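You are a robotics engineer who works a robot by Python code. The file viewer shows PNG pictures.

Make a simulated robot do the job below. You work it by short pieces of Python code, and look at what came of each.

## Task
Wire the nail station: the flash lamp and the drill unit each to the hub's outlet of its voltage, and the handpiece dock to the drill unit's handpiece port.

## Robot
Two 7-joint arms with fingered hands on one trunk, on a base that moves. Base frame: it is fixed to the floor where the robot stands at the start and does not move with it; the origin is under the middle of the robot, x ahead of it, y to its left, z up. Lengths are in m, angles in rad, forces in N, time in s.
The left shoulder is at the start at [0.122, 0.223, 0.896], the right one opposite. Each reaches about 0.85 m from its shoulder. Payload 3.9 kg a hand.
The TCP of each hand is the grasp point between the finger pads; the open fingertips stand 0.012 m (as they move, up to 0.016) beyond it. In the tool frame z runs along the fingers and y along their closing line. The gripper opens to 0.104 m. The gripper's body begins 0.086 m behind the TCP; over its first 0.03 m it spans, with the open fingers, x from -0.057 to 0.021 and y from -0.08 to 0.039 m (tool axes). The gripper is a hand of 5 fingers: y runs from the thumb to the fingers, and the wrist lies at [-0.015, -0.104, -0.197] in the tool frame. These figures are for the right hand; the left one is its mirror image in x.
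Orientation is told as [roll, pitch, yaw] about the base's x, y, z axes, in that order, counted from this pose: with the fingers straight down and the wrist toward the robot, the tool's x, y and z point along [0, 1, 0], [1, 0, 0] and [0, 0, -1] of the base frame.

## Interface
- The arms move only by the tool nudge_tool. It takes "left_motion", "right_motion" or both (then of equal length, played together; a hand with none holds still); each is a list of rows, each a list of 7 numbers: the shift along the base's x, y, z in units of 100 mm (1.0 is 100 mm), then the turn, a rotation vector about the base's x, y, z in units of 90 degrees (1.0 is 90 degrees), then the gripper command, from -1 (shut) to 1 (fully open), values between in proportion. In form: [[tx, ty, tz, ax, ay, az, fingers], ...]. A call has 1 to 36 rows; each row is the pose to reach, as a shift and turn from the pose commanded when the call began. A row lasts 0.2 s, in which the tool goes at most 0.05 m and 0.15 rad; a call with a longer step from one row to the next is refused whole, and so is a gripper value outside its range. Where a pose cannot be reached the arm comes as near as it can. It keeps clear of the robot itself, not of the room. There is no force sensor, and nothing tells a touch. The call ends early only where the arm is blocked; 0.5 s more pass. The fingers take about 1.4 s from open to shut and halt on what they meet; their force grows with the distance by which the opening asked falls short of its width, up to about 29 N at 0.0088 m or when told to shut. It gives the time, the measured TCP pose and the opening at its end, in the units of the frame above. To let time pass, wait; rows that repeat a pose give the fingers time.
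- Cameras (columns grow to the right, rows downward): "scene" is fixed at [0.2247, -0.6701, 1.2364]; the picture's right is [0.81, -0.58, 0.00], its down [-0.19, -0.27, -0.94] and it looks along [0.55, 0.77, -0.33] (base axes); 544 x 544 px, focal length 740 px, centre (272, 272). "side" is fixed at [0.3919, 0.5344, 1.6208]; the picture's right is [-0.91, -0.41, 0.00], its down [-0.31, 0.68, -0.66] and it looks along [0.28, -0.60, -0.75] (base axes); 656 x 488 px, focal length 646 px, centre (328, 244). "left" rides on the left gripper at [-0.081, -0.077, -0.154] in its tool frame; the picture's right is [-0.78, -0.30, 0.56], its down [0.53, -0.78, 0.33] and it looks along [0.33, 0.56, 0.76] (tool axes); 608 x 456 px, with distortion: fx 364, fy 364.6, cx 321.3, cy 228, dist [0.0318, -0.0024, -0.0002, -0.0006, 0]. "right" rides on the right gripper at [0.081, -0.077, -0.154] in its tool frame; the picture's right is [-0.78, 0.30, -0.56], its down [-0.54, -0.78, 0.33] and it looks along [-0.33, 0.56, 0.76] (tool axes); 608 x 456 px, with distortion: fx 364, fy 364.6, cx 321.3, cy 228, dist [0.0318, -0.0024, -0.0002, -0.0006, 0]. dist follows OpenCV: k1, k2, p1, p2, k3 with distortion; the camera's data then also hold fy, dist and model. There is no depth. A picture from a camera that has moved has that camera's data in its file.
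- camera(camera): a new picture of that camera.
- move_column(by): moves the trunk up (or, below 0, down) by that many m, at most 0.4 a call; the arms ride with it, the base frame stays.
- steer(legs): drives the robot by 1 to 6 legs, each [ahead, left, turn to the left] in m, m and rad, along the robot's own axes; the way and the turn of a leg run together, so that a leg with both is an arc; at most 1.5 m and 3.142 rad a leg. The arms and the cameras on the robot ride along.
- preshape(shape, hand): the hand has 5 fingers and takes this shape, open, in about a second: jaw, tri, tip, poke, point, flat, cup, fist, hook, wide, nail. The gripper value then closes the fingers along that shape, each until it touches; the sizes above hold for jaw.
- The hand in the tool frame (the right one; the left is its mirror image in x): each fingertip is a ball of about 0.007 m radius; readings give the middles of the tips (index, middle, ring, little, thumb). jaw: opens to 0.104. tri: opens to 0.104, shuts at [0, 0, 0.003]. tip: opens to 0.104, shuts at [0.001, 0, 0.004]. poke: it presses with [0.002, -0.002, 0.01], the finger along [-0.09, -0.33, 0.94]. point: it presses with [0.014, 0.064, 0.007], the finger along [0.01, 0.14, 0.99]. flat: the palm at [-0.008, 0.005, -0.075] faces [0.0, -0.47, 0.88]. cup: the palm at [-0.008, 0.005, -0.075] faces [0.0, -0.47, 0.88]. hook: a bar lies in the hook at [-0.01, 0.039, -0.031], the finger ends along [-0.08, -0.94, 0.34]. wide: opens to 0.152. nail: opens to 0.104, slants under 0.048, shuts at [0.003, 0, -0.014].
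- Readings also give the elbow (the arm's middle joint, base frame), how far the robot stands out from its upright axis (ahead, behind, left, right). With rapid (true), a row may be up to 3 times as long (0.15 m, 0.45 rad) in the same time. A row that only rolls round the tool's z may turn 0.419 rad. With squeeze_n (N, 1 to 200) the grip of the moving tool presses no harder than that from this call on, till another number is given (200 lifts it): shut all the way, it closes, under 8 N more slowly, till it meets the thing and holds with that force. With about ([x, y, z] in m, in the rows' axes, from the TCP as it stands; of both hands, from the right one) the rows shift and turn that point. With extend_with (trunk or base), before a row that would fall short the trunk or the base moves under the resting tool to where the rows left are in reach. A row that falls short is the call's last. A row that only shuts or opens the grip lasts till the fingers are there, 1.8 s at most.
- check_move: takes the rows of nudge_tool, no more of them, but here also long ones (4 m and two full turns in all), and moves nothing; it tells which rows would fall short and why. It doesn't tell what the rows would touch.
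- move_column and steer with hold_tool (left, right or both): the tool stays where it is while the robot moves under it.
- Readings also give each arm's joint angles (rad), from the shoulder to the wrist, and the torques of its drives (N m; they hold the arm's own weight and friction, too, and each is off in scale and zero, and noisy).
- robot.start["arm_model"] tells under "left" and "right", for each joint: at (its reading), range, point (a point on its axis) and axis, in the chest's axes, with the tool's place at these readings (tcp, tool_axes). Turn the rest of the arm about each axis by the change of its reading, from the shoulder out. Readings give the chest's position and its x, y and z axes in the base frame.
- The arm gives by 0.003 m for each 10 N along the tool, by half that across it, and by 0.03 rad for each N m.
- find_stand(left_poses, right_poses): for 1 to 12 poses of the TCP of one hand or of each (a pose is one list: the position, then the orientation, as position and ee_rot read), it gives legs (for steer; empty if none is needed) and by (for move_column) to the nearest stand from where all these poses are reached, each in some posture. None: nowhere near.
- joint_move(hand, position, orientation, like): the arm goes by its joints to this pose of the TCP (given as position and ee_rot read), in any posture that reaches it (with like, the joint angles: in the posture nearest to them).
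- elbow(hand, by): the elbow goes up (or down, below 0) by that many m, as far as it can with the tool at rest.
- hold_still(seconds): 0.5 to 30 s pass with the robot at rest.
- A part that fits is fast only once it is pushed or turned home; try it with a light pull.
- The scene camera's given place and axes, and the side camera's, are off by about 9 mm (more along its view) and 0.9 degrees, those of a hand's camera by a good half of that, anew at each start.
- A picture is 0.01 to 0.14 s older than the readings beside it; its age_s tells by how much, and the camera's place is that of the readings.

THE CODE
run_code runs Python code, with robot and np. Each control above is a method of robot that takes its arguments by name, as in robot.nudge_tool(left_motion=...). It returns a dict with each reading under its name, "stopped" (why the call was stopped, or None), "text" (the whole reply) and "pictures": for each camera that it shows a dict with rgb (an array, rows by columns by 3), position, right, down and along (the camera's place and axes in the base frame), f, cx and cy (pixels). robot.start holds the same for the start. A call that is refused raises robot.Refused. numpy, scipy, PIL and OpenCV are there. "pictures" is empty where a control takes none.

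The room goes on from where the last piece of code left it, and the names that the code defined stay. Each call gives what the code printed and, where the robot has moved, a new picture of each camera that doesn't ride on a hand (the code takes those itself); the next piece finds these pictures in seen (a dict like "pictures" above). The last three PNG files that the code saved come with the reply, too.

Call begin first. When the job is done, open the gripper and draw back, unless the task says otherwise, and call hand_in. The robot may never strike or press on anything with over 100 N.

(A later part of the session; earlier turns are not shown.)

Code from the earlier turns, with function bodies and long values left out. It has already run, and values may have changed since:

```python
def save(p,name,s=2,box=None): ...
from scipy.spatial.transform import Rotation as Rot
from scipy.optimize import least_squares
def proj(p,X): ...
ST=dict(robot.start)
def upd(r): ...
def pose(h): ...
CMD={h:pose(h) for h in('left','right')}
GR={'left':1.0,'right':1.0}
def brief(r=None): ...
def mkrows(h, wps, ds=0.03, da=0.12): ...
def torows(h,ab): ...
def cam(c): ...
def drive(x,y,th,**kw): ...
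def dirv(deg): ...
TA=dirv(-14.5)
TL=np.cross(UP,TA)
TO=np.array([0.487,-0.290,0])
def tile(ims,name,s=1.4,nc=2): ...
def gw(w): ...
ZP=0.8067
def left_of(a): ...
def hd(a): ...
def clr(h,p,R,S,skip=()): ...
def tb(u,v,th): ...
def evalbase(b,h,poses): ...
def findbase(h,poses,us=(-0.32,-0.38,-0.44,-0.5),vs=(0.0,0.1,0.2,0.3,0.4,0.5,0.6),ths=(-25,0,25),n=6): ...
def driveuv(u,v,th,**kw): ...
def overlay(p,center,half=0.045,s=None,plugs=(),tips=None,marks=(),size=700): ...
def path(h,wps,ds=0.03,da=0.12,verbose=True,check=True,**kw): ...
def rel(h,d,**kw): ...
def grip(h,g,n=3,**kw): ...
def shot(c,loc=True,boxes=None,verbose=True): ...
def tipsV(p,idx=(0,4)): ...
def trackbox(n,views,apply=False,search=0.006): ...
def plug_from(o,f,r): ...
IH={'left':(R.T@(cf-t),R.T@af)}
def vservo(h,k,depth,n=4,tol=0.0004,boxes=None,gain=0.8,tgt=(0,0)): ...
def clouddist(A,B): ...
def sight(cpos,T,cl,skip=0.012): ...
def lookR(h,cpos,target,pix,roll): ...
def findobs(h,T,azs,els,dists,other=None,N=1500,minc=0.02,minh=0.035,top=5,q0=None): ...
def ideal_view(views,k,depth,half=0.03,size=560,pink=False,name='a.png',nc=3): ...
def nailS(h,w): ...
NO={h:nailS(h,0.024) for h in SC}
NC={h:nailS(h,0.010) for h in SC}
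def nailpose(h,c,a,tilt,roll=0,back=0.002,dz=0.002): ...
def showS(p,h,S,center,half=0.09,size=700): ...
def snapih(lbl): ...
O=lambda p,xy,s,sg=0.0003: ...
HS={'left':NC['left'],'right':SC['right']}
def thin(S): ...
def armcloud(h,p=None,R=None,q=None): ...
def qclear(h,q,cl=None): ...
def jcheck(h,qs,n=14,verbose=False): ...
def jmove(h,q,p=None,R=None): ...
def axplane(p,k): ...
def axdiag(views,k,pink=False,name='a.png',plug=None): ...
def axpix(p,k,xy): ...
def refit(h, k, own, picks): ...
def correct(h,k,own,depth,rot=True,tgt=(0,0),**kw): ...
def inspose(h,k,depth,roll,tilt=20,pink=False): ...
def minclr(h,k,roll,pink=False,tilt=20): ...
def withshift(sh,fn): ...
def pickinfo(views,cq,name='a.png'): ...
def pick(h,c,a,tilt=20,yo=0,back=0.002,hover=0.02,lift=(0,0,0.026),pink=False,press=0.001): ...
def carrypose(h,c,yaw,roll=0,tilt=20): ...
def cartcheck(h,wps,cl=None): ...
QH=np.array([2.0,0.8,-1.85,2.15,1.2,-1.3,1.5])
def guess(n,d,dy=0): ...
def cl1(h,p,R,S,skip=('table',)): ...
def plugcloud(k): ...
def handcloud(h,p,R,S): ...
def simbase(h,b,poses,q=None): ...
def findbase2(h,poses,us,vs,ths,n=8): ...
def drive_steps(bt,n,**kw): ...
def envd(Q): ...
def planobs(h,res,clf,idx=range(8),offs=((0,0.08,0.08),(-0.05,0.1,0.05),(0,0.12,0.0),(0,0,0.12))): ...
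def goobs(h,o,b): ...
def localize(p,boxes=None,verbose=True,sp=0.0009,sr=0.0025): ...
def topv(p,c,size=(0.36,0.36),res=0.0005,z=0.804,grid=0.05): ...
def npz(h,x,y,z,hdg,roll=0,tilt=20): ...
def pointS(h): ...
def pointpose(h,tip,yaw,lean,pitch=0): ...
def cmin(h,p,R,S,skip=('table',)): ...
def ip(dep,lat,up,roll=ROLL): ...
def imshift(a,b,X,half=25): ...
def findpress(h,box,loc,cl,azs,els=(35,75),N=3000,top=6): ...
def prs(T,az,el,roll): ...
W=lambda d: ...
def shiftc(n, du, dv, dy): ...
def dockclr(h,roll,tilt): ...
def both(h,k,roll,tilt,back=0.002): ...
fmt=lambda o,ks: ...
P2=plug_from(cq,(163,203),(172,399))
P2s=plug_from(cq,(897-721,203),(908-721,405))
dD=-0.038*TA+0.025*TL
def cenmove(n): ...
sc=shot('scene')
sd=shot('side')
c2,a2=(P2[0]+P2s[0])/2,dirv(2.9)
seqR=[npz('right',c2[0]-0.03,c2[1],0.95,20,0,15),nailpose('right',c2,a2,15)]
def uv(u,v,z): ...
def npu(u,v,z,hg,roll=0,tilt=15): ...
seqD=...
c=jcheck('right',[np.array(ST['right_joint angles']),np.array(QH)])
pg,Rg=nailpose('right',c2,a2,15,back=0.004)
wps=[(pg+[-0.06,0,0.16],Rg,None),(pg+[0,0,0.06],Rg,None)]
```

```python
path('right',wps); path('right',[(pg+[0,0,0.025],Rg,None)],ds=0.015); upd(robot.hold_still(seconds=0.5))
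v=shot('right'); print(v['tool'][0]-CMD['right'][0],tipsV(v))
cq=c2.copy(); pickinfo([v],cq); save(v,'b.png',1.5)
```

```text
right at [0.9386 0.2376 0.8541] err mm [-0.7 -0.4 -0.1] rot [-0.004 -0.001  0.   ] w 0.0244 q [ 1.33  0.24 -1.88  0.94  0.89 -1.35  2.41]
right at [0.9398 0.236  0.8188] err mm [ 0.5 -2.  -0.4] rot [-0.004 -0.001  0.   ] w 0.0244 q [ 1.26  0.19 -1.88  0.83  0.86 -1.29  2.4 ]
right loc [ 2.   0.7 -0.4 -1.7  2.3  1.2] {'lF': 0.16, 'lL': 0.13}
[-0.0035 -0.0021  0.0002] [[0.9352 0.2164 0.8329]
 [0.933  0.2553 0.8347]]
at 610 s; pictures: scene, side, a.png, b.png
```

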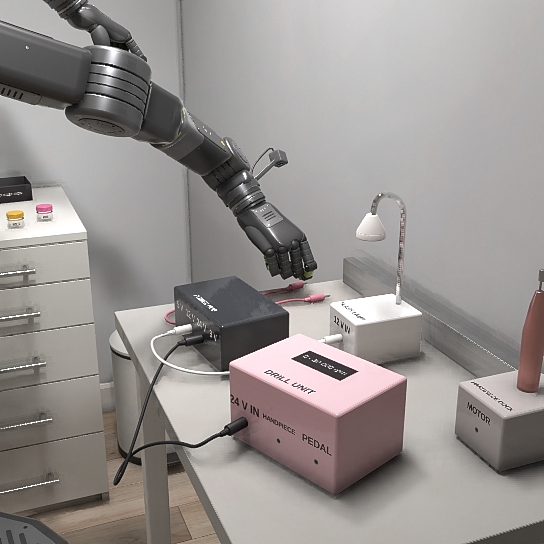

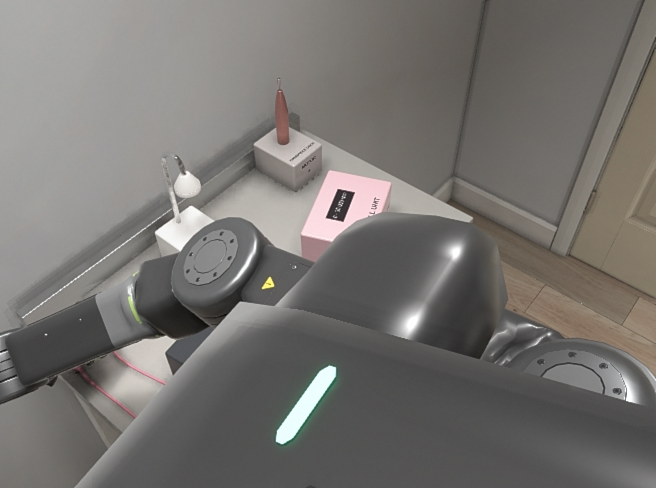

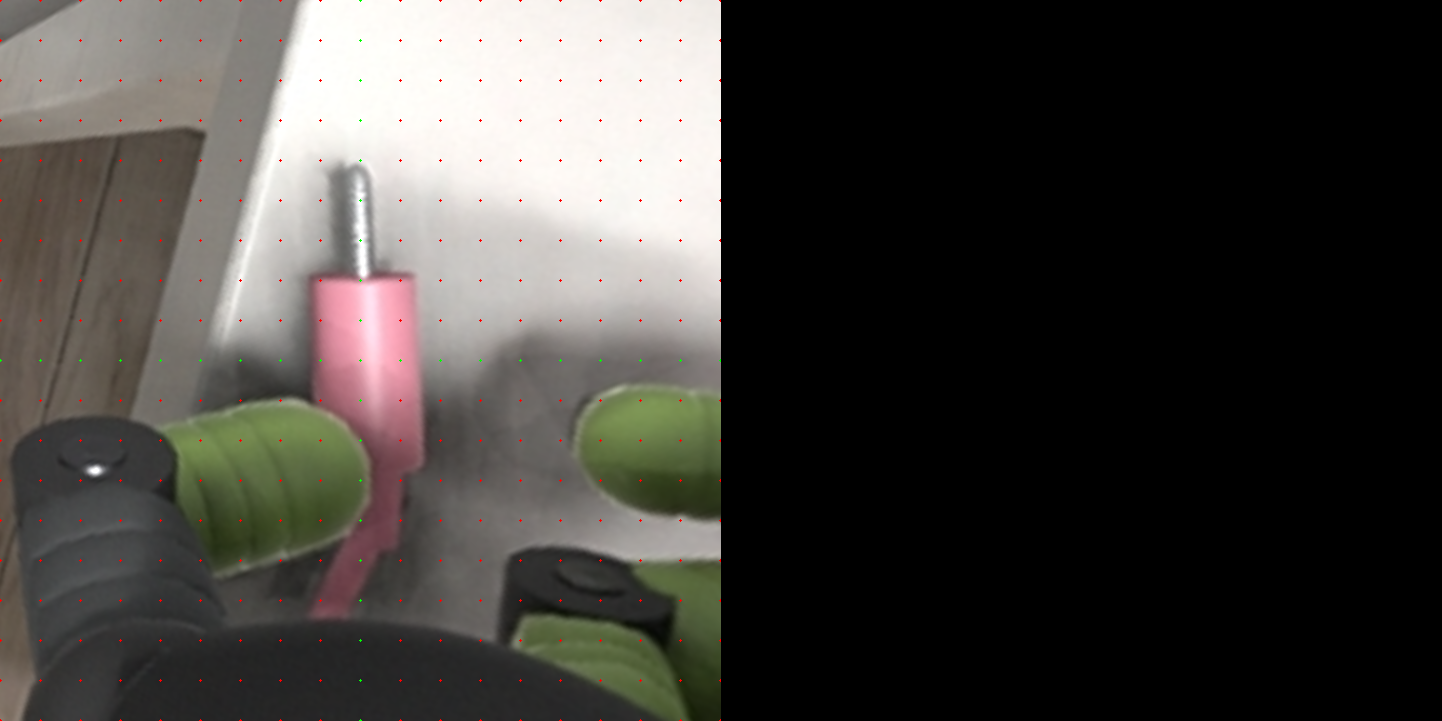

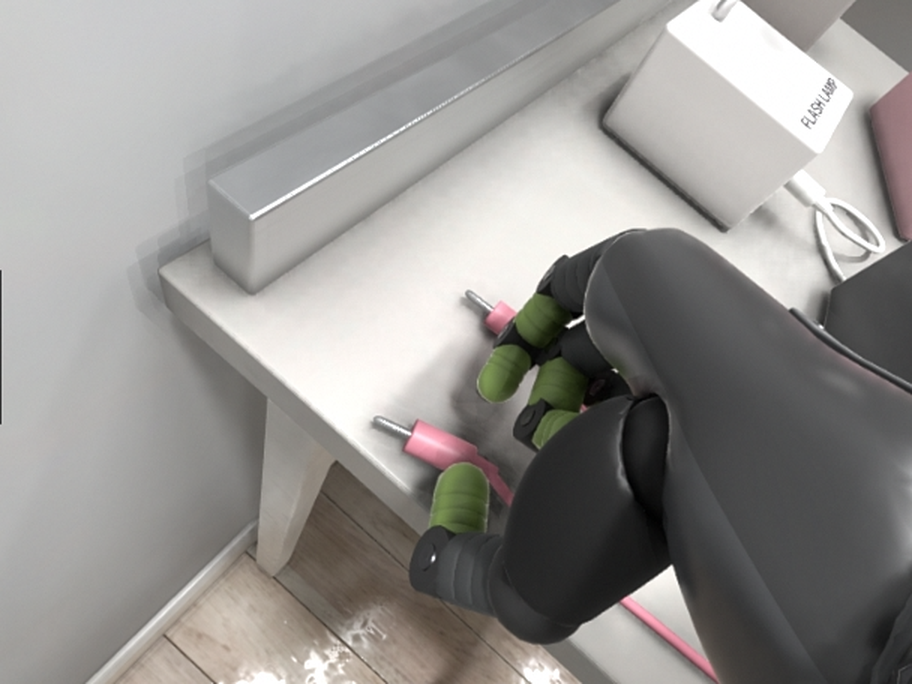

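```python
c2,a2=plug_from(cq,(362,275),(371,470)); print(c2,hd(a2))
grip('right',gw(0.020),n=1,verbose=False)
v2=pick('right',c2-0.0005*left_of(a2),a2,tilt=15,back=0.004,hover=0.012,lift=(0,-0.003,0.024),pink=True,press=0.0005)
brief()
```

```text
[0.9406 0.2374 0.8067] 2.6425452940646896
clear rail 59 hub 77
right at [0.9381 0.2356 0.8054] err mm [ 0.4 -1.1 -0.8] rot [-0.003  0.002 -0.002] w 0.019 q [ 1.23  0.17 -1.88  0.78  0.86 -1.26  2.4 ]
offset [-3.2 -1.9  0.3]
right at [0.9418 0.2377 0.7937] err mm [ 0.8 -1.   0. ] rot [-0.003  0.004 -0.002] w 0.0191 q [ 1.2   0.13 -1.87  0.68  0.85 -1.23  2.37]
[[0.9424 0.2203 0.8068]
 [0.9388 0.2555 0.8085]]
right at [0.9409 0.2383 0.7926] err mm [-0.1 -0.4 -1.1] rot [-0.003  0.004 -0.002] w 0.0095 q [ 1.2   0.13 -1.87  0.68  0.85 -1.23  2.37]
right at [0.9425 0.2341 0.8164] err mm [ 1.5 -1.6 -1.3] rot [-0.003  0.002 -0.002] w 0.0076 q [ 1.26  0.18 -1.9   0.79  0.88 -1.27  2.4 ]
t 615.4 stopped None
  left [0.8103 0.6068 1.1167] [-0.049  0.013 -0.101] w 0.0961 q [ 1.951  0.812 -1.782  2.159  1.192 -1.347  1.491]
  right [0.9423 0.234  0.8161] [ 0.258 -0.003 -1.527] w 0.0076 q [ 1.26   0.175 -1.899  0.789  0.885 -1.274  2.395]
at 615 s; pictures: scene, side, a.png
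```

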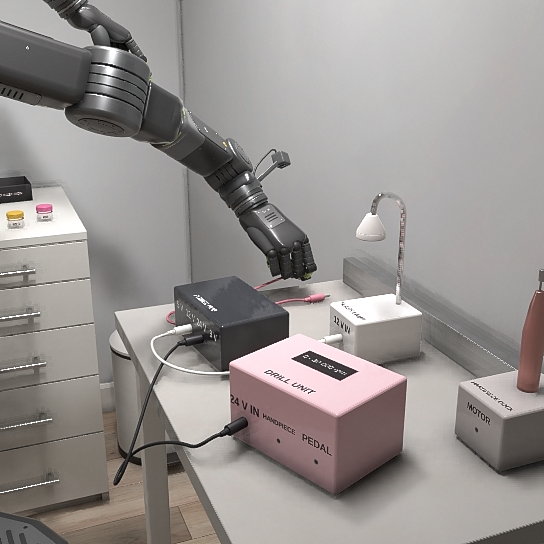

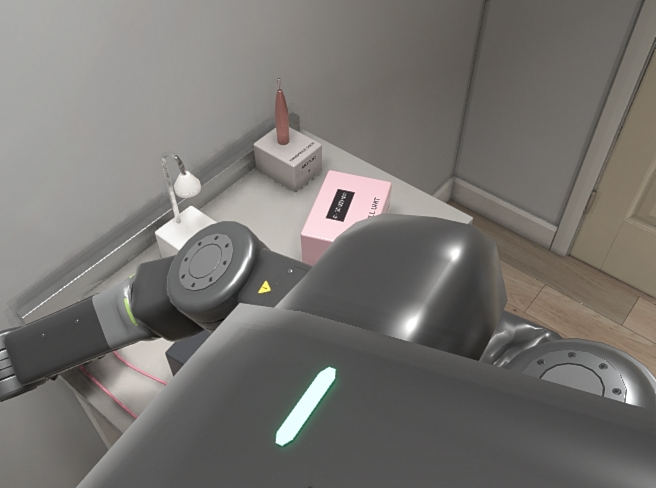

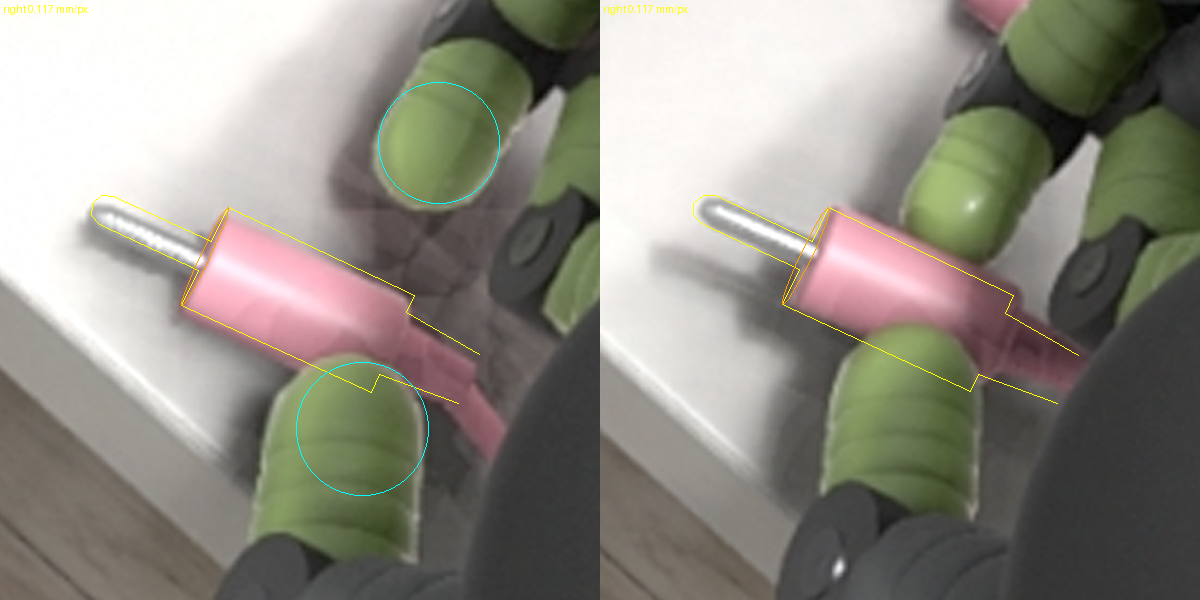

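```python
grip('right',-1,n=1,squeeze_n=12,verbose=False); HS['right']=NC['right']
def cpz(u,v,z,hg,roll=0): return carrypose('right',uv(u,v,z),hg,roll,15)+(None,)
wps=[cpz(0.27,0.60,0.90,10),cpz(0.22,0.59,1.0,30,-5),cpz(0.21,0.585,1.12,45,-8)]
print(cartcheck('right',wps))
path('right',wps,ds=0.012,da=0.08); upd(robot.hold_still(seconds=0.5))
def inhand(h='right',pink=True):
    v=shot(h,verbose=False); t,R=v['tool']; cw,aw=t+R@IH[h][0],R@IH[h][1]
    tile([overlay(v,cw,plugs=[(cw,aw,pink)],half=0.035,size=456),v],'a.png',1.5,2); print('w',ST[h+'_grip_width']); return v
v=inhand()
```

```text
((0.037599735907554235, 'table'), np.float64(0.0001), array([ 1.91,  0.89, -1.89,  1.99,  0.91, -1.34,  1.9 ]))
right at [0.8369 0.2175 1.1093] err mm [-0.7 -0.8 -0.3] rot [ 0.003 -0.004 -0.001] w 0.006 q [ 1.88  0.9  -1.88  2.    0.89 -1.35  1.91]
w 0.006
at 623 s; pictures: scene, side, a.png
```

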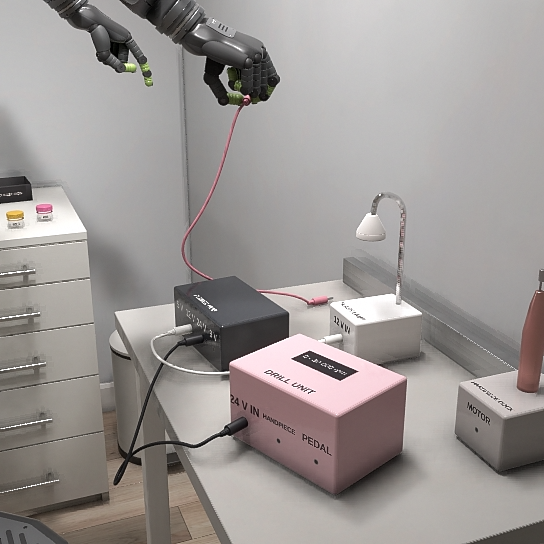

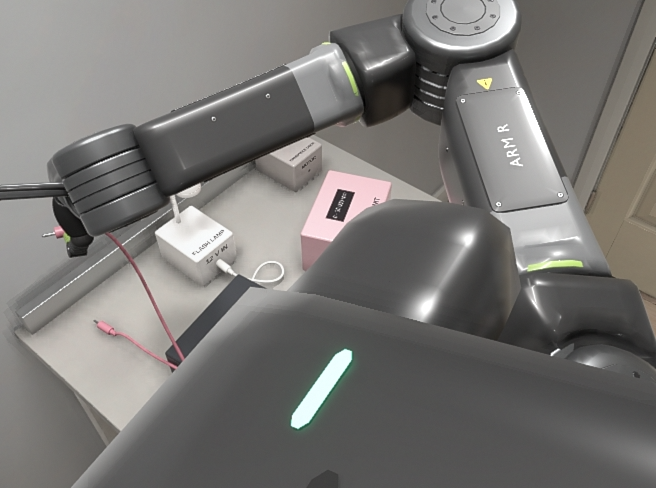

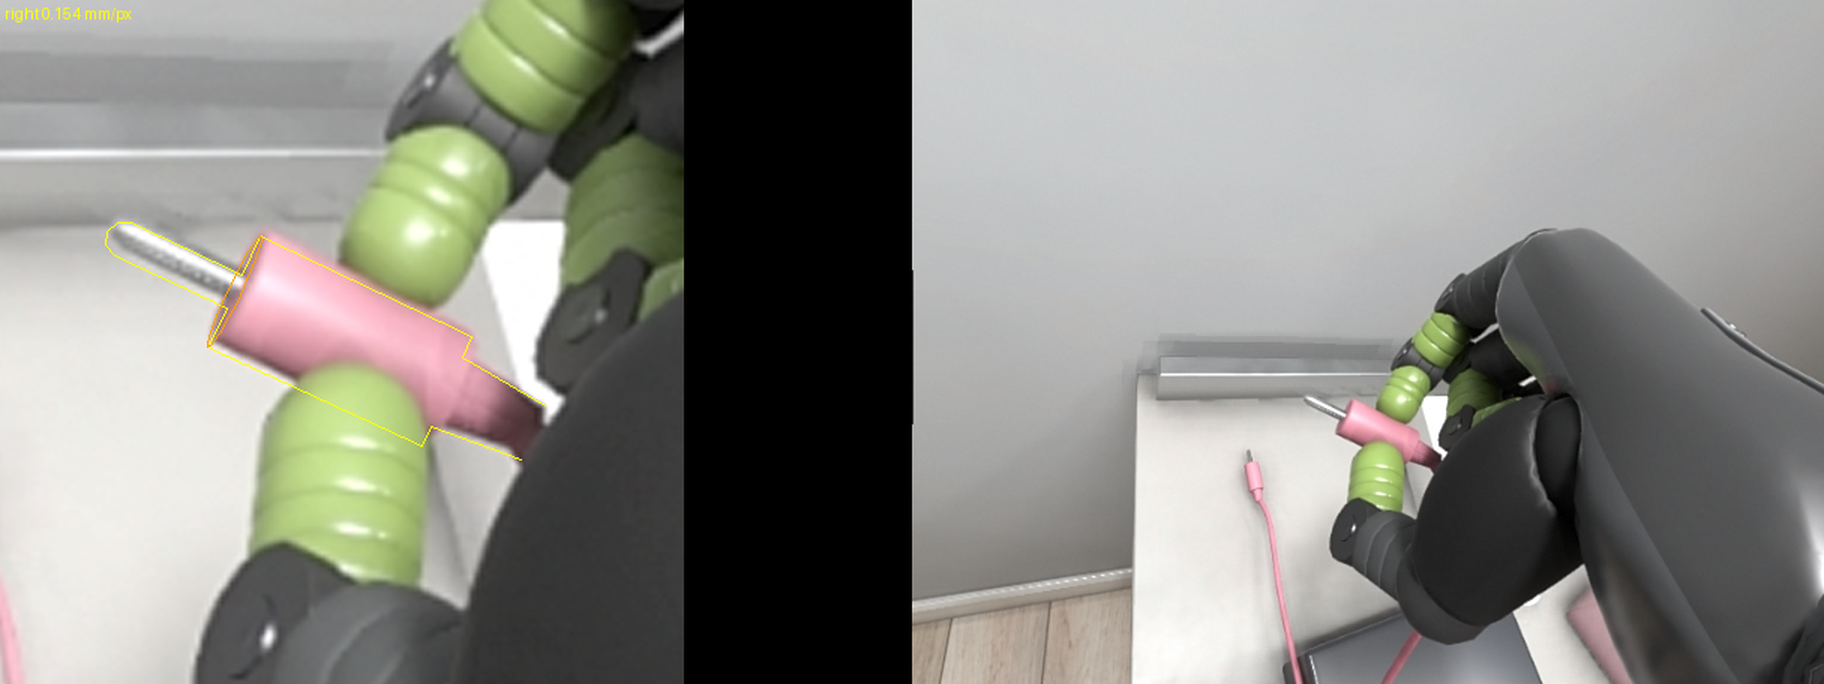

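```python
wps=[cpz(0.25,0.58,1.24,60,-10),cpz(0.275,0.575,1.31,70,-12)]
print(cartcheck('right',wps+[cpz(0.26,0.57,1.44,75,-12)]))
path('right',wps,ds=0.012,da=0.08)
path('right',[cpz(0.275,0.572,1.36,72,-12)],ds=0.005); path('right',[cpz(0.26,0.57,1.44,75,-12)],ds=0.01); upd(robot.hold_still(seconds=1))
v=inhand()
```

```text
((0.09184033946439442, 'wall'), np.float64(0.0), array([ 2.25,  0.7 , -1.58,  1.16,  1.61, -1.31,  0.66]))
right at [0.9013 0.1921 1.2985] err mm [ 0.3 -0.9 -1.4] rot [-0.002 -0.003 -0.004] w 0.006 q [ 2.1   0.86 -1.7   1.52  1.39 -1.12  0.98]
right at [0.9007 0.1901 1.3486] err mm [ 0.3 -0.1 -1.3] rot [ 0.002 -0.    -0.001] w 0.006 q [ 2.14  0.8  -1.63  1.39  1.48 -1.2   0.84]
right at [0.8858 0.1909 1.4284] err mm [ 0.2 -1.3 -1.5] rot [ 0.004  0.002 -0.003] w 0.0059 q [ 2.24  0.71 -1.57  1.18  1.6  -1.32  0.67]
w 0.005
at 637 s; pictures: scene, side, a.png
```

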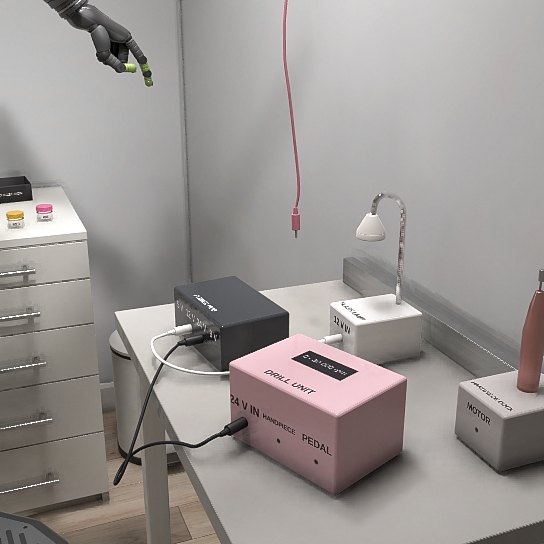

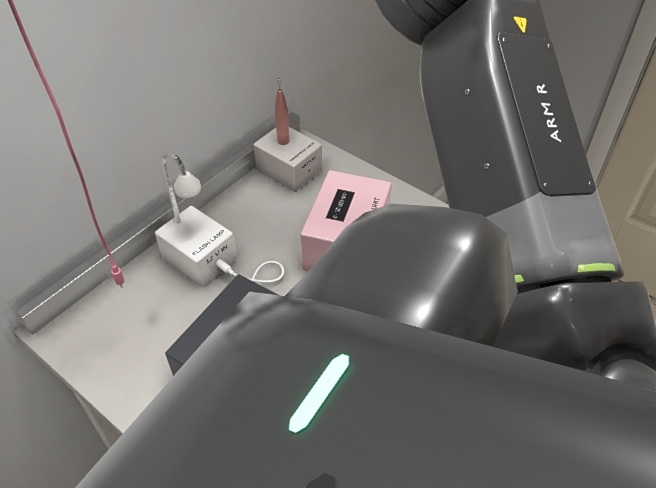

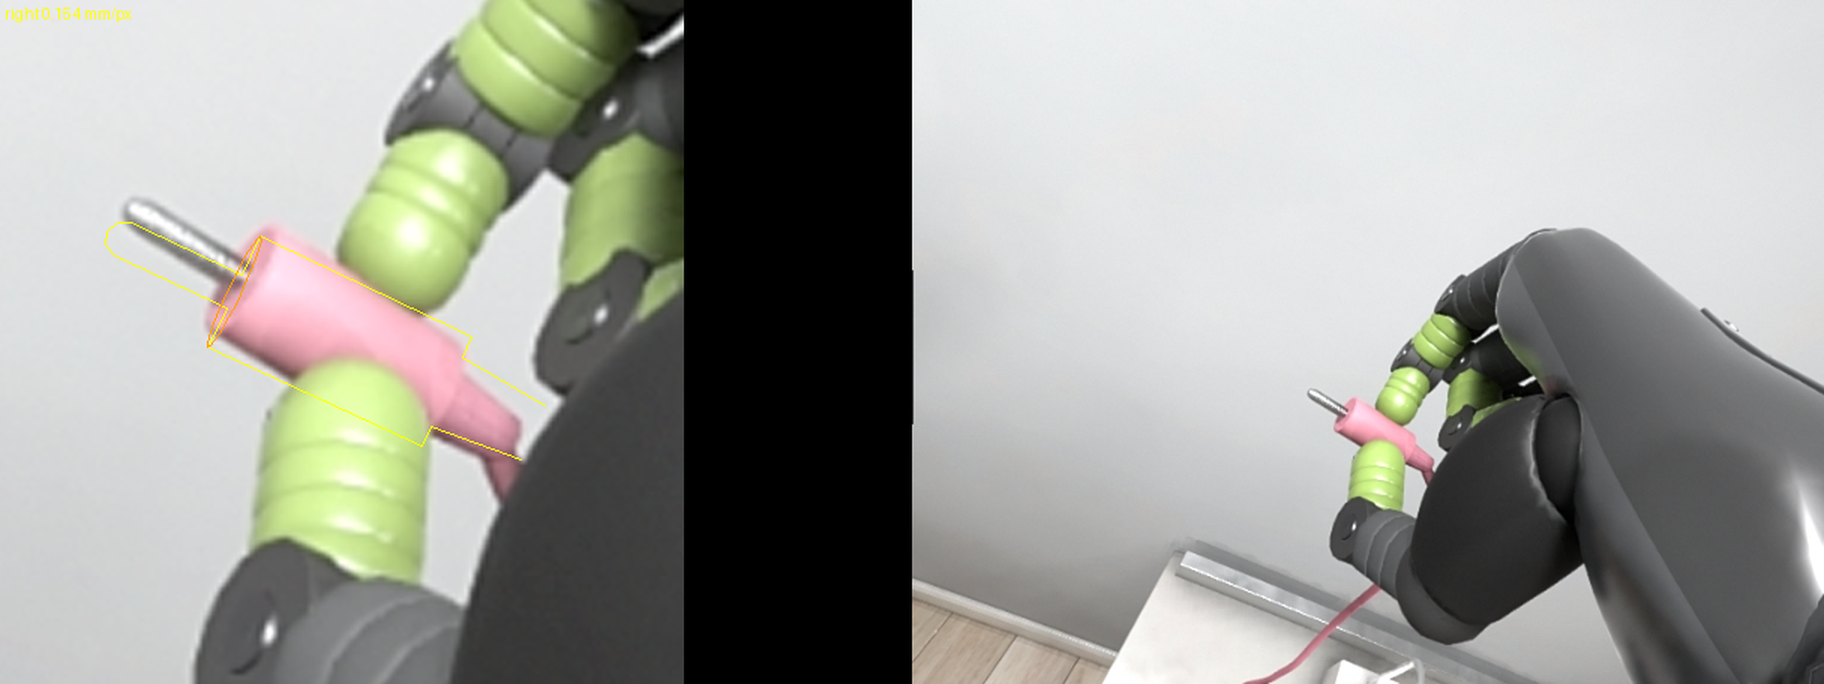

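```python
sc=shot('scene'); sd=shot('side')
def tri(obs,x0):
    s=least_squares(lambda X:np.concatenate([proj(p,X)-np.array(u) for p,u in obs]),x0); return s.x,np.round(s.fun,1)
tipP,r_=tri([(sc,(296.5,238)),(sd,(122.5,288))],np.array([0.88,0.17,0.94])); touv=lambda X:np.round([(X-TO)@TA,(X-TO)@TL,X[2]],3)
cw=pose('right')[0]+pose('right')[1]@IH['right'][0]; print(touv(tipP),r_,touv(cw))
seq=[cpz(0.17,0.45,1.44,75,-12),cpz(0.19,0.30,1.44,75,-12),cpz(0.30,0.285,1.40,70,-10),cpz(0.30,0.28,1.30,70,-10),cpz(0.27,0.20,1.24,70,-8),cpz(0.235,0.11,1.14,65,-5),cpz(0.18,0.06,1.05,60,-3),cpz(0.08,0.045,0.92,55,0),cpz(0.06,0.06,ZP+0.01,45,0)]
for i in range(1,len(seq)+1): print(i,cartcheck('right',seq[:i]))
```

```text
[0.262 0.526 0.924] [-0.4  0.3 -0.2 -0.4] [0.261 0.569 1.438]
1 ((0.12113589811447402, 'wall'), np.float64(0.0), array([ 2.35,  1.06, -1.53,  1.4 ,  1.66, -1.47,  0.55]))
2 ((0.12113589811447402, 'wall'), np.float64(0.0), array([ 2.34,  1.05, -1.52,  0.88,  1.69, -1.52,  0.04]))
3 ((0.0762747097729949, 'wall'), np.float64(0.0133), array([ 2.17,  0.76, -1.59,  0.36,  1.76, -1.35, -0.14]))
4 ((0.05220619679018036, 'wall'), np.float64(0.0193), array([ 2.  ,  0.67, -1.57,  0.06,  1.88, -1.31, -0.39]))
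5 ((0.05220619679018036, 'wall'), np.float64(0.0193), array([ 1.92,  0.82, -1.58,  0.06,  1.97, -1.3 , -0.55]))
6 ((0.05220619679018036, 'wall'), np.float64(0.0193), array([ 1.71,  0.95, -1.71,  0.06,  2.26, -1.22, -0.68]))
7 ((0.05220619679018036, 'wall'), np.float64(0.0193), array([ 1.46,  1.04, -2.07,  0.06,  2.83, -1.16, -0.78]))
8 ((0.05220619679018036, 'wall'), np.float64(0.0193), array([ 1.06,  1.39, -1.73,  0.57,  2.83, -0.78, -0.83]))
9 ((0.007824514463359699, 'table'), np.float64(0.0193), array([ 0.43,  1.29, -1.14,  0.64,  2.83, -0.5 , -0.8 ]))
at 637 s; pictures: none, as the robot has not moved
```

```python
def smooth(h,wps,v=0.02,ramp=7,da=0.08):
    # constant speed along the way, with ramps one pendulum period long
    ab=[(CMD[h][0],CMD[h][1],GR[h])]+mkrows(h,wps,0.001,0.004)
    s=np.r_[0,np.cumsum([max(np.linalg.norm(b[0]-a[0]),v/da*np.linalg.norm(Rot.from_matrix(b[1]@a[1].T).as_rotvec())) for a,b in zip(ab[:-1],ab[1:])])]
    n=max(1,int(np.ceil(s[-1]/v))); vel=np.convolve(np.ones(n)*s[-1]/n,np.ones(ramp)/ramp); t=np.cumsum(vel)
    return [ab[min(len(ab)-1,int(np.searchsorted(s,x-1e-9)))] for x in t]
path('right',smooth('right',[cpz(0.15,0.57,1.445,75,-12)],v=0.025),ds=0.05,da=0.15)
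b=tb(-0.34,0.50,5); b[2]=ST['robot x, y, heading'][2]
drive(*b)
v=inhand(); print(touv(pose('right')[0]))
```

```text
right at [0.7783 0.2192 1.4347] err mm [-0.8 -0.6 -0.2] rot [ 0.003 -0.001 -0.005] w 0.005 q [ 2.39  0.91 -1.56  1.59  1.64 -1.45  0.89]
base [0.2792, 0.2748, -0.166] stopped None stands [0.518, 0.321, 0.514, 0.539]
w 0.005
[0.15  0.29  1.433]
at 643 s; pictures: scene, side, a.png
```

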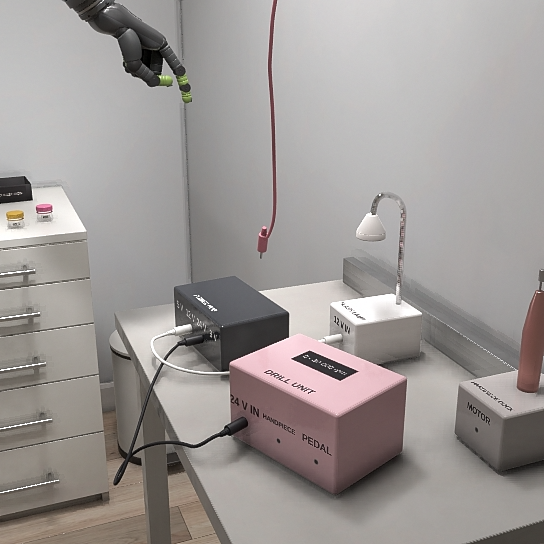

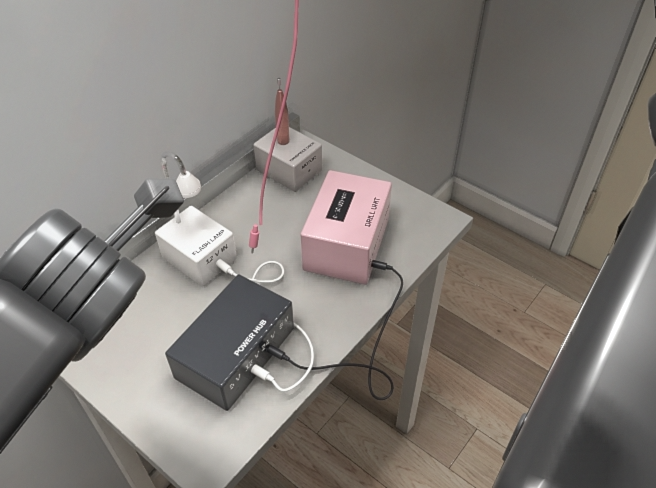

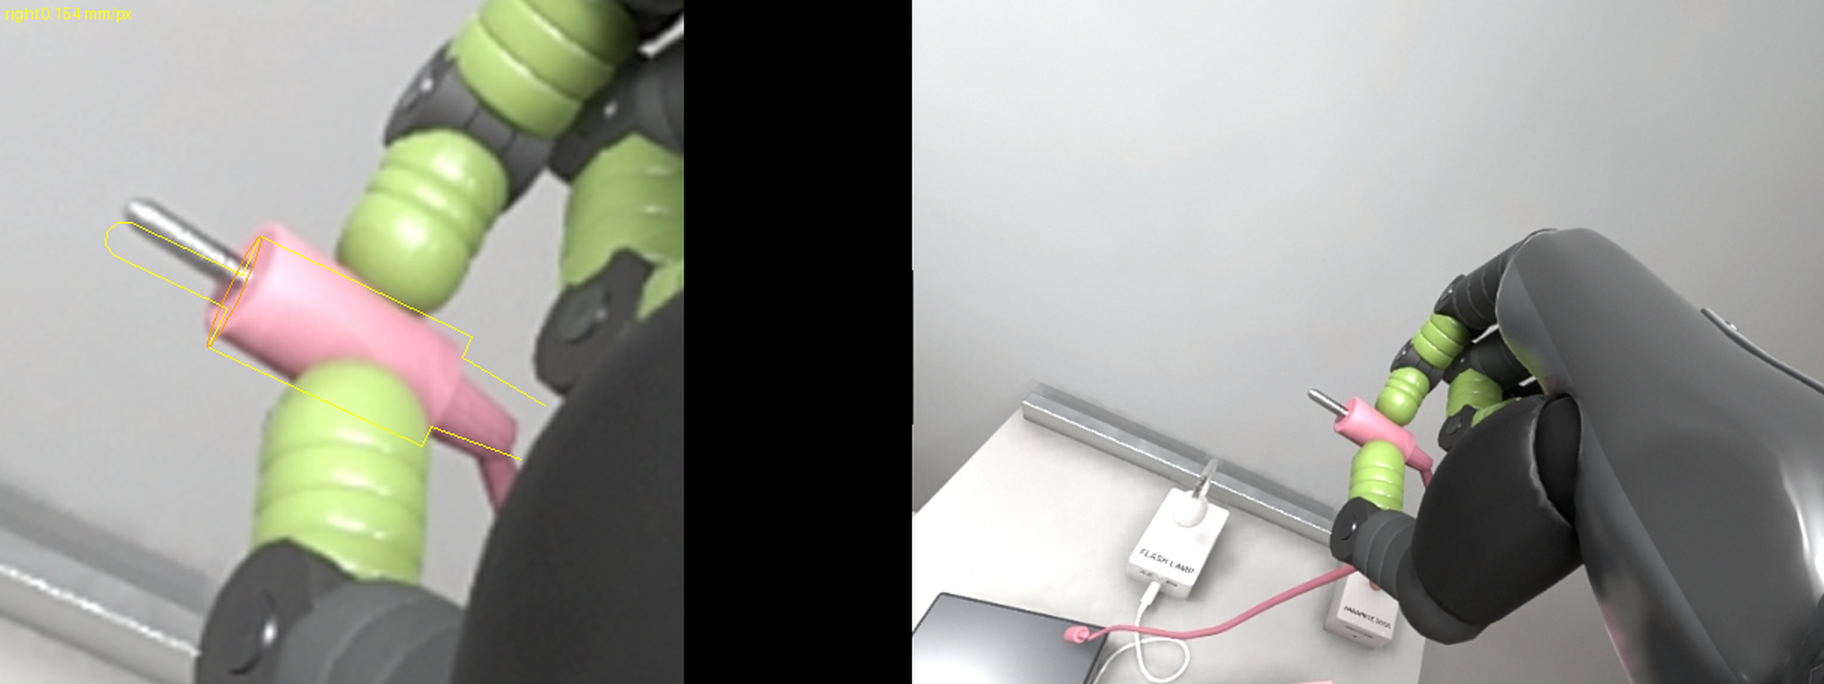

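```python
def tippix(p,box=(150,100,420,290)):
    a=p['rgb'][box[1]:box[3],box[0]:box[2]].astype(int); m=(a[...,0]-a[...,1]>40)&(a[...,0]>90); ys,xs=np.nonzero(m)
    if len(ys)==0: return None
    k=ys>ys.max()-15; return round(xs[k].mean()+box[0],1),int(ys.max()+box[1])
upd(robot.hold_still(seconds=5))
for i in range(5):
    upd(robot.hold_still(seconds=0.5)); print(ST['t'],tippix(cam('scene')))
print(ST['right_grip_width'])
```

```text
650.6 (np.float64(288.1), 289)
651.1 (np.float64(288.1), 289)
651.6 (np.float64(288.1), 289)
652.1 (np.float64(288.1), 289)
652.6 (np.float64(288.0), 289)
0.006
at 653 s; pictures: scene, side
```

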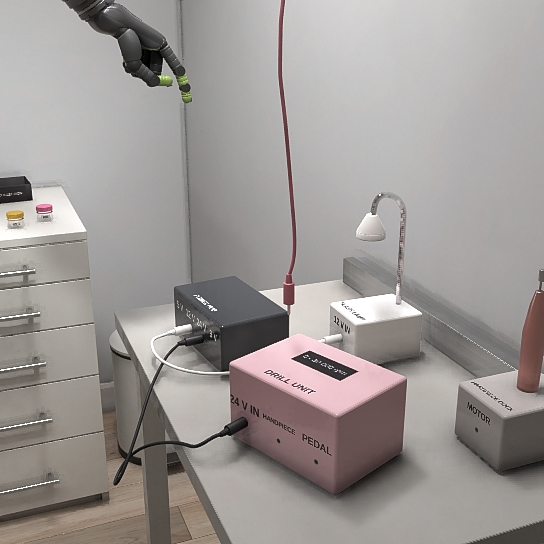

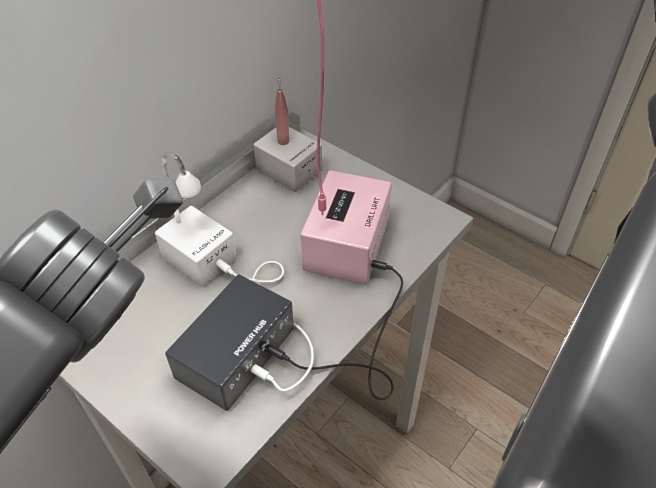

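```python
seq=[cpz(0.305,0.305,1.43,75,-12),cpz(0.305,0.305,1.335,75,-12),cpz(0.27,0.20,1.24,70,-8),cpz(0.235,0.11,1.14,65,-5),cpz(0.18,0.06,1.05,60,-3),cpz(0.08,0.045,0.92,55,0),cpz(0.06,0.06,ZP+0.01,45,0)]
for i in (1,2,4,7): print(i,cartcheck('right',seq[:i]))
path('right',smooth('right',seq[:1],v=0.02),ds=0.05,da=0.15)
path('right',smooth('right',seq[1:2],v=0.02),ds=0.05,da=0.15); upd(robot.hold_still(seconds=1.5))
v=inhand()
```

```text
1 ((0.0611571973593691, 'wall'), np.float64(0.0), array([ 2.18,  0.56, -1.59,  0.9 ,  1.62, -1.25,  0.53]))
2 ((0.06113722546765739, 'wall'), np.float64(0.0), array([ 2.07,  0.73, -1.65,  1.23,  1.53, -1.1 ,  0.71]))
4 ((0.06113722546765739, 'wall'), np.float64(0.0), array([ 1.87,  1.28, -1.78,  1.57,  1.44, -0.9 ,  0.69]))
7 ((0.0078080667860491275, 'table'), np.float64(0.0001), array([ 1.36,  1.43, -2.27,  1.79,  0.02, -0.51,  2.28]))
right at [ 0.8624 -0.0737  1.4215] err mm [-0.4  1.9  1.6] rot [-0.001 -0.    -0.001] w 0.006 q [ 2.17  0.57 -1.56  0.92  1.59 -1.27  0.55]
right at [ 0.8634 -0.0743  1.3255] err mm [0.6 1.3 0.6] rot [-0.001 -0.    -0.001] w 0.006 q [ 2.08  0.74 -1.65  1.25  1.52 -1.1   0.73]
w 0.006
at 660 s; pictures: scene, side, a.png
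```

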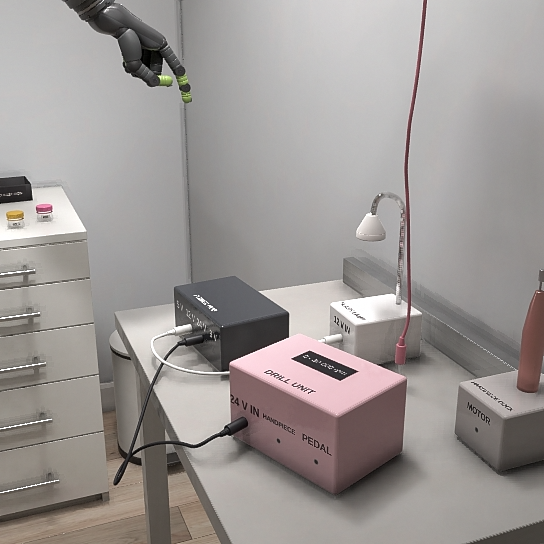

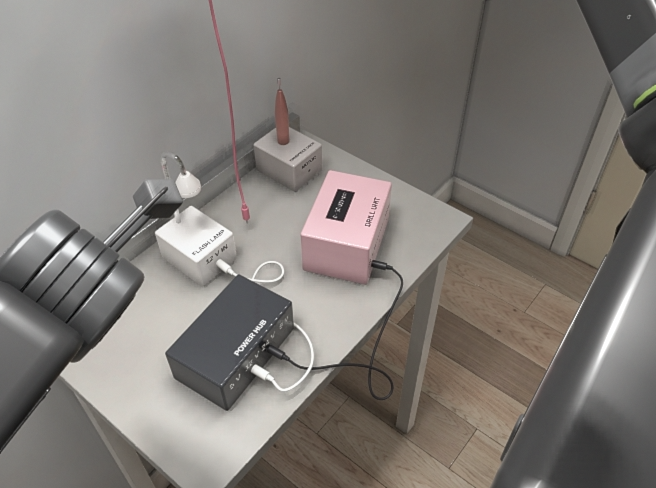

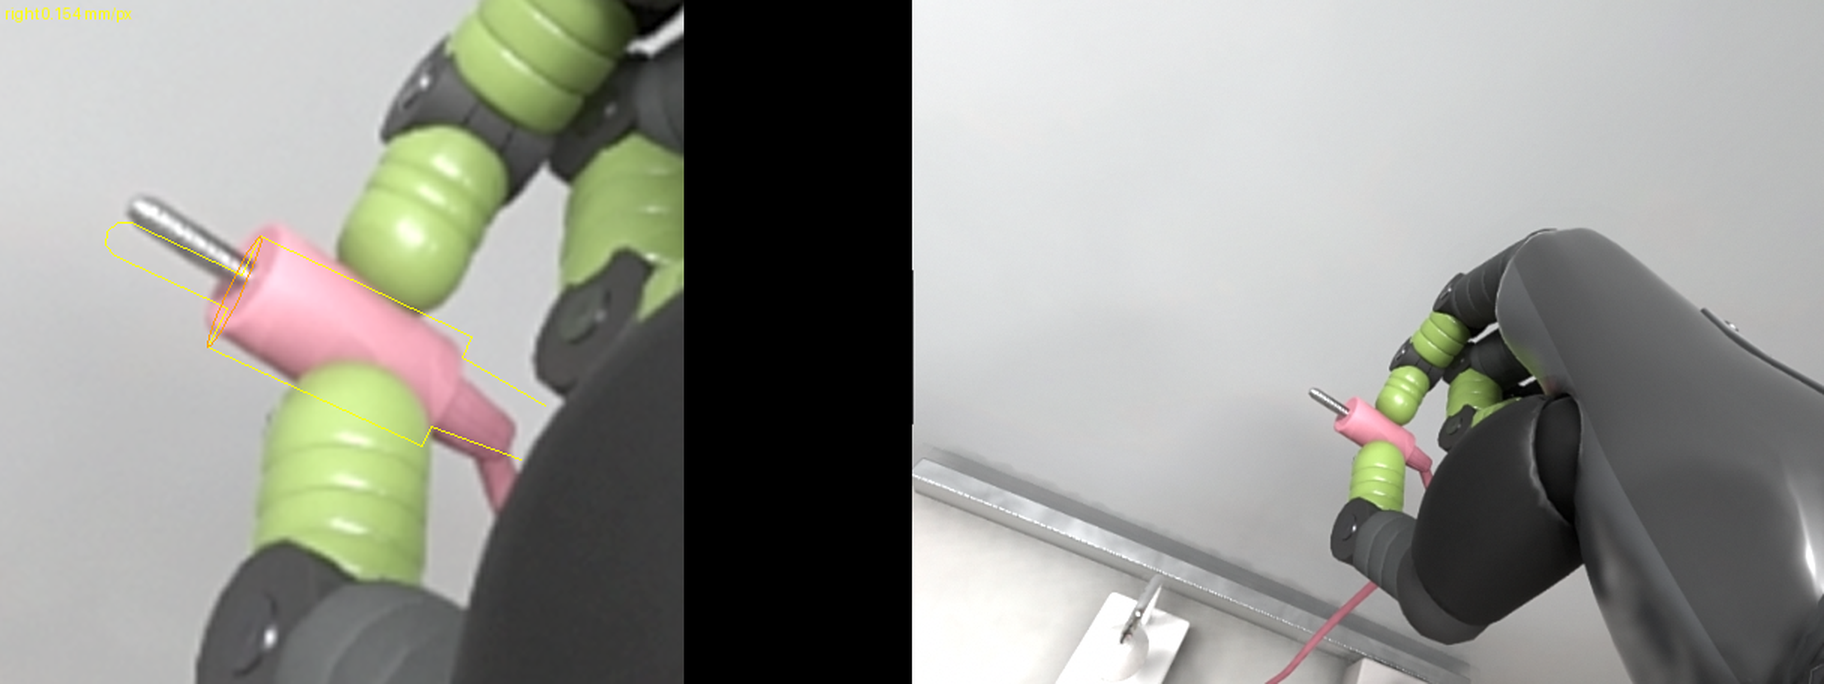

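```python
seq=[cpz(0.30,0.298,1.308,75,-12),cpz(0.275,0.225,1.255,73,-10),cpz(0.25,0.15,1.18,70,-8)]
path('right',seq,ds=0.008); upd(robot.hold_still(seconds=0.5))
v=inhand(); sd=shot('side'); topv(sd,(0.76,-0.16),(0.4,0.4),0.0005).save('b.png')
```

```text
right at [ 0.7674 -0.2114  1.1705] err mm [-2.3  0.6  0.9] rot [ 0.    -0.003  0.006] w 0.006 q [ 1.95  1.22 -1.76  1.57  1.47 -0.92  0.66]
w 0.0058
at 670 s; pictures: scene, side, a.png, b.png
```

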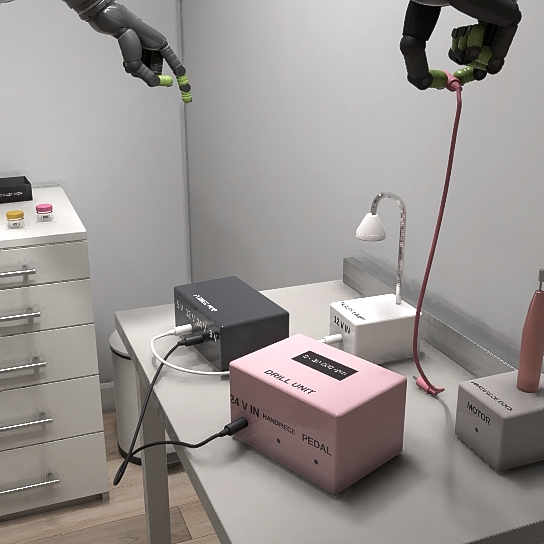

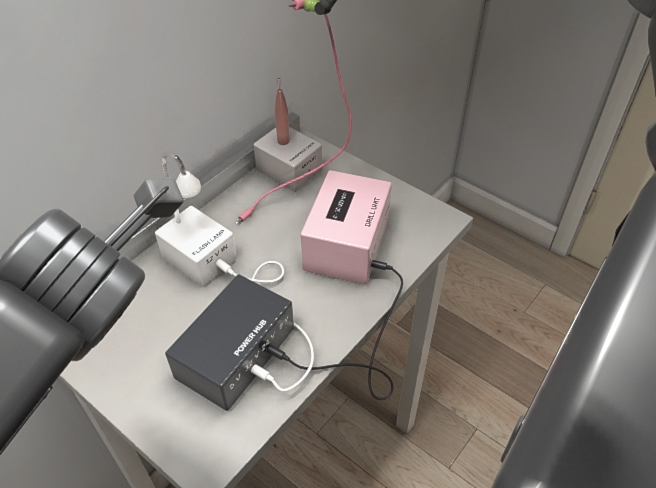

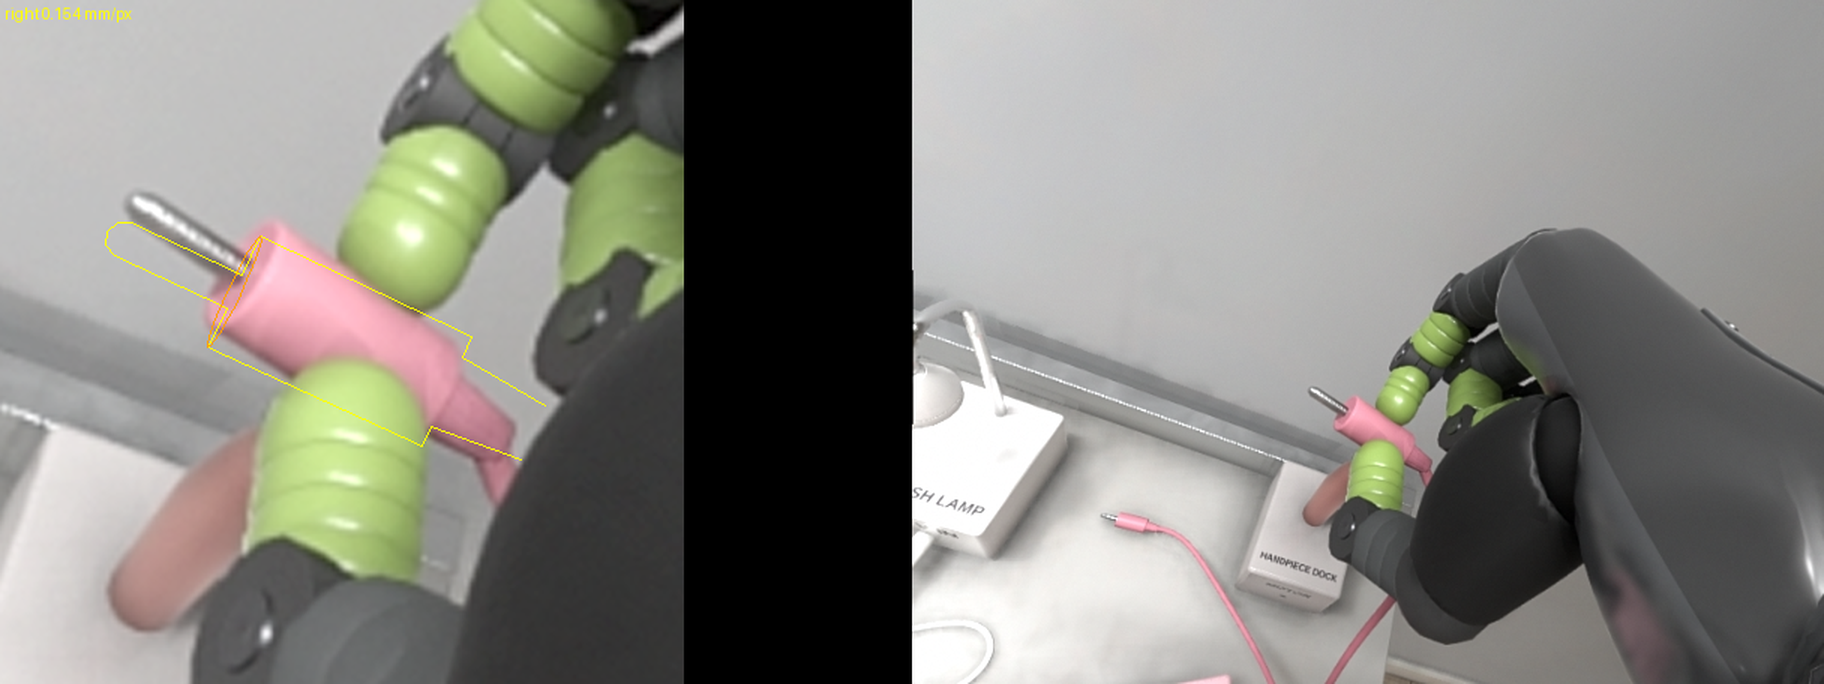

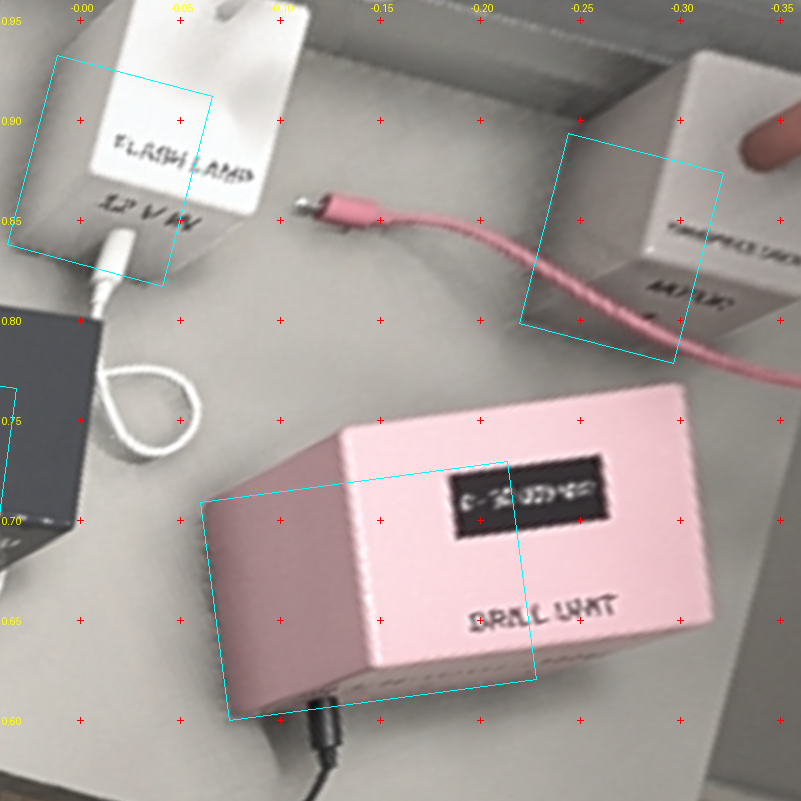

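```python
seq=[cpz(0.235,0.07,1.10,65,-5),cpz(0.18,0.035,1.02,60,-3)]
print(cartcheck('right',seq))
path('right',seq,ds=0.008); upd(robot.hold_still(seconds=0.5))
v=inhand()
```

```text
((0.11735692892245776, 'wall'), np.float64(0.0), array([ 1.72,  1.48, -1.91,  1.62,  1.37, -0.65,  0.69]))
right at [ 0.6725 -0.3044  1.0104] err mm [1.  1.4 1.2] rot [0.004 0.003 0.006] w 0.0057 q [ 1.64  1.49 -1.83  1.62  1.38 -0.65  0.67]
w 0.0057
at 679 s; pictures: scene, side, a.png
```

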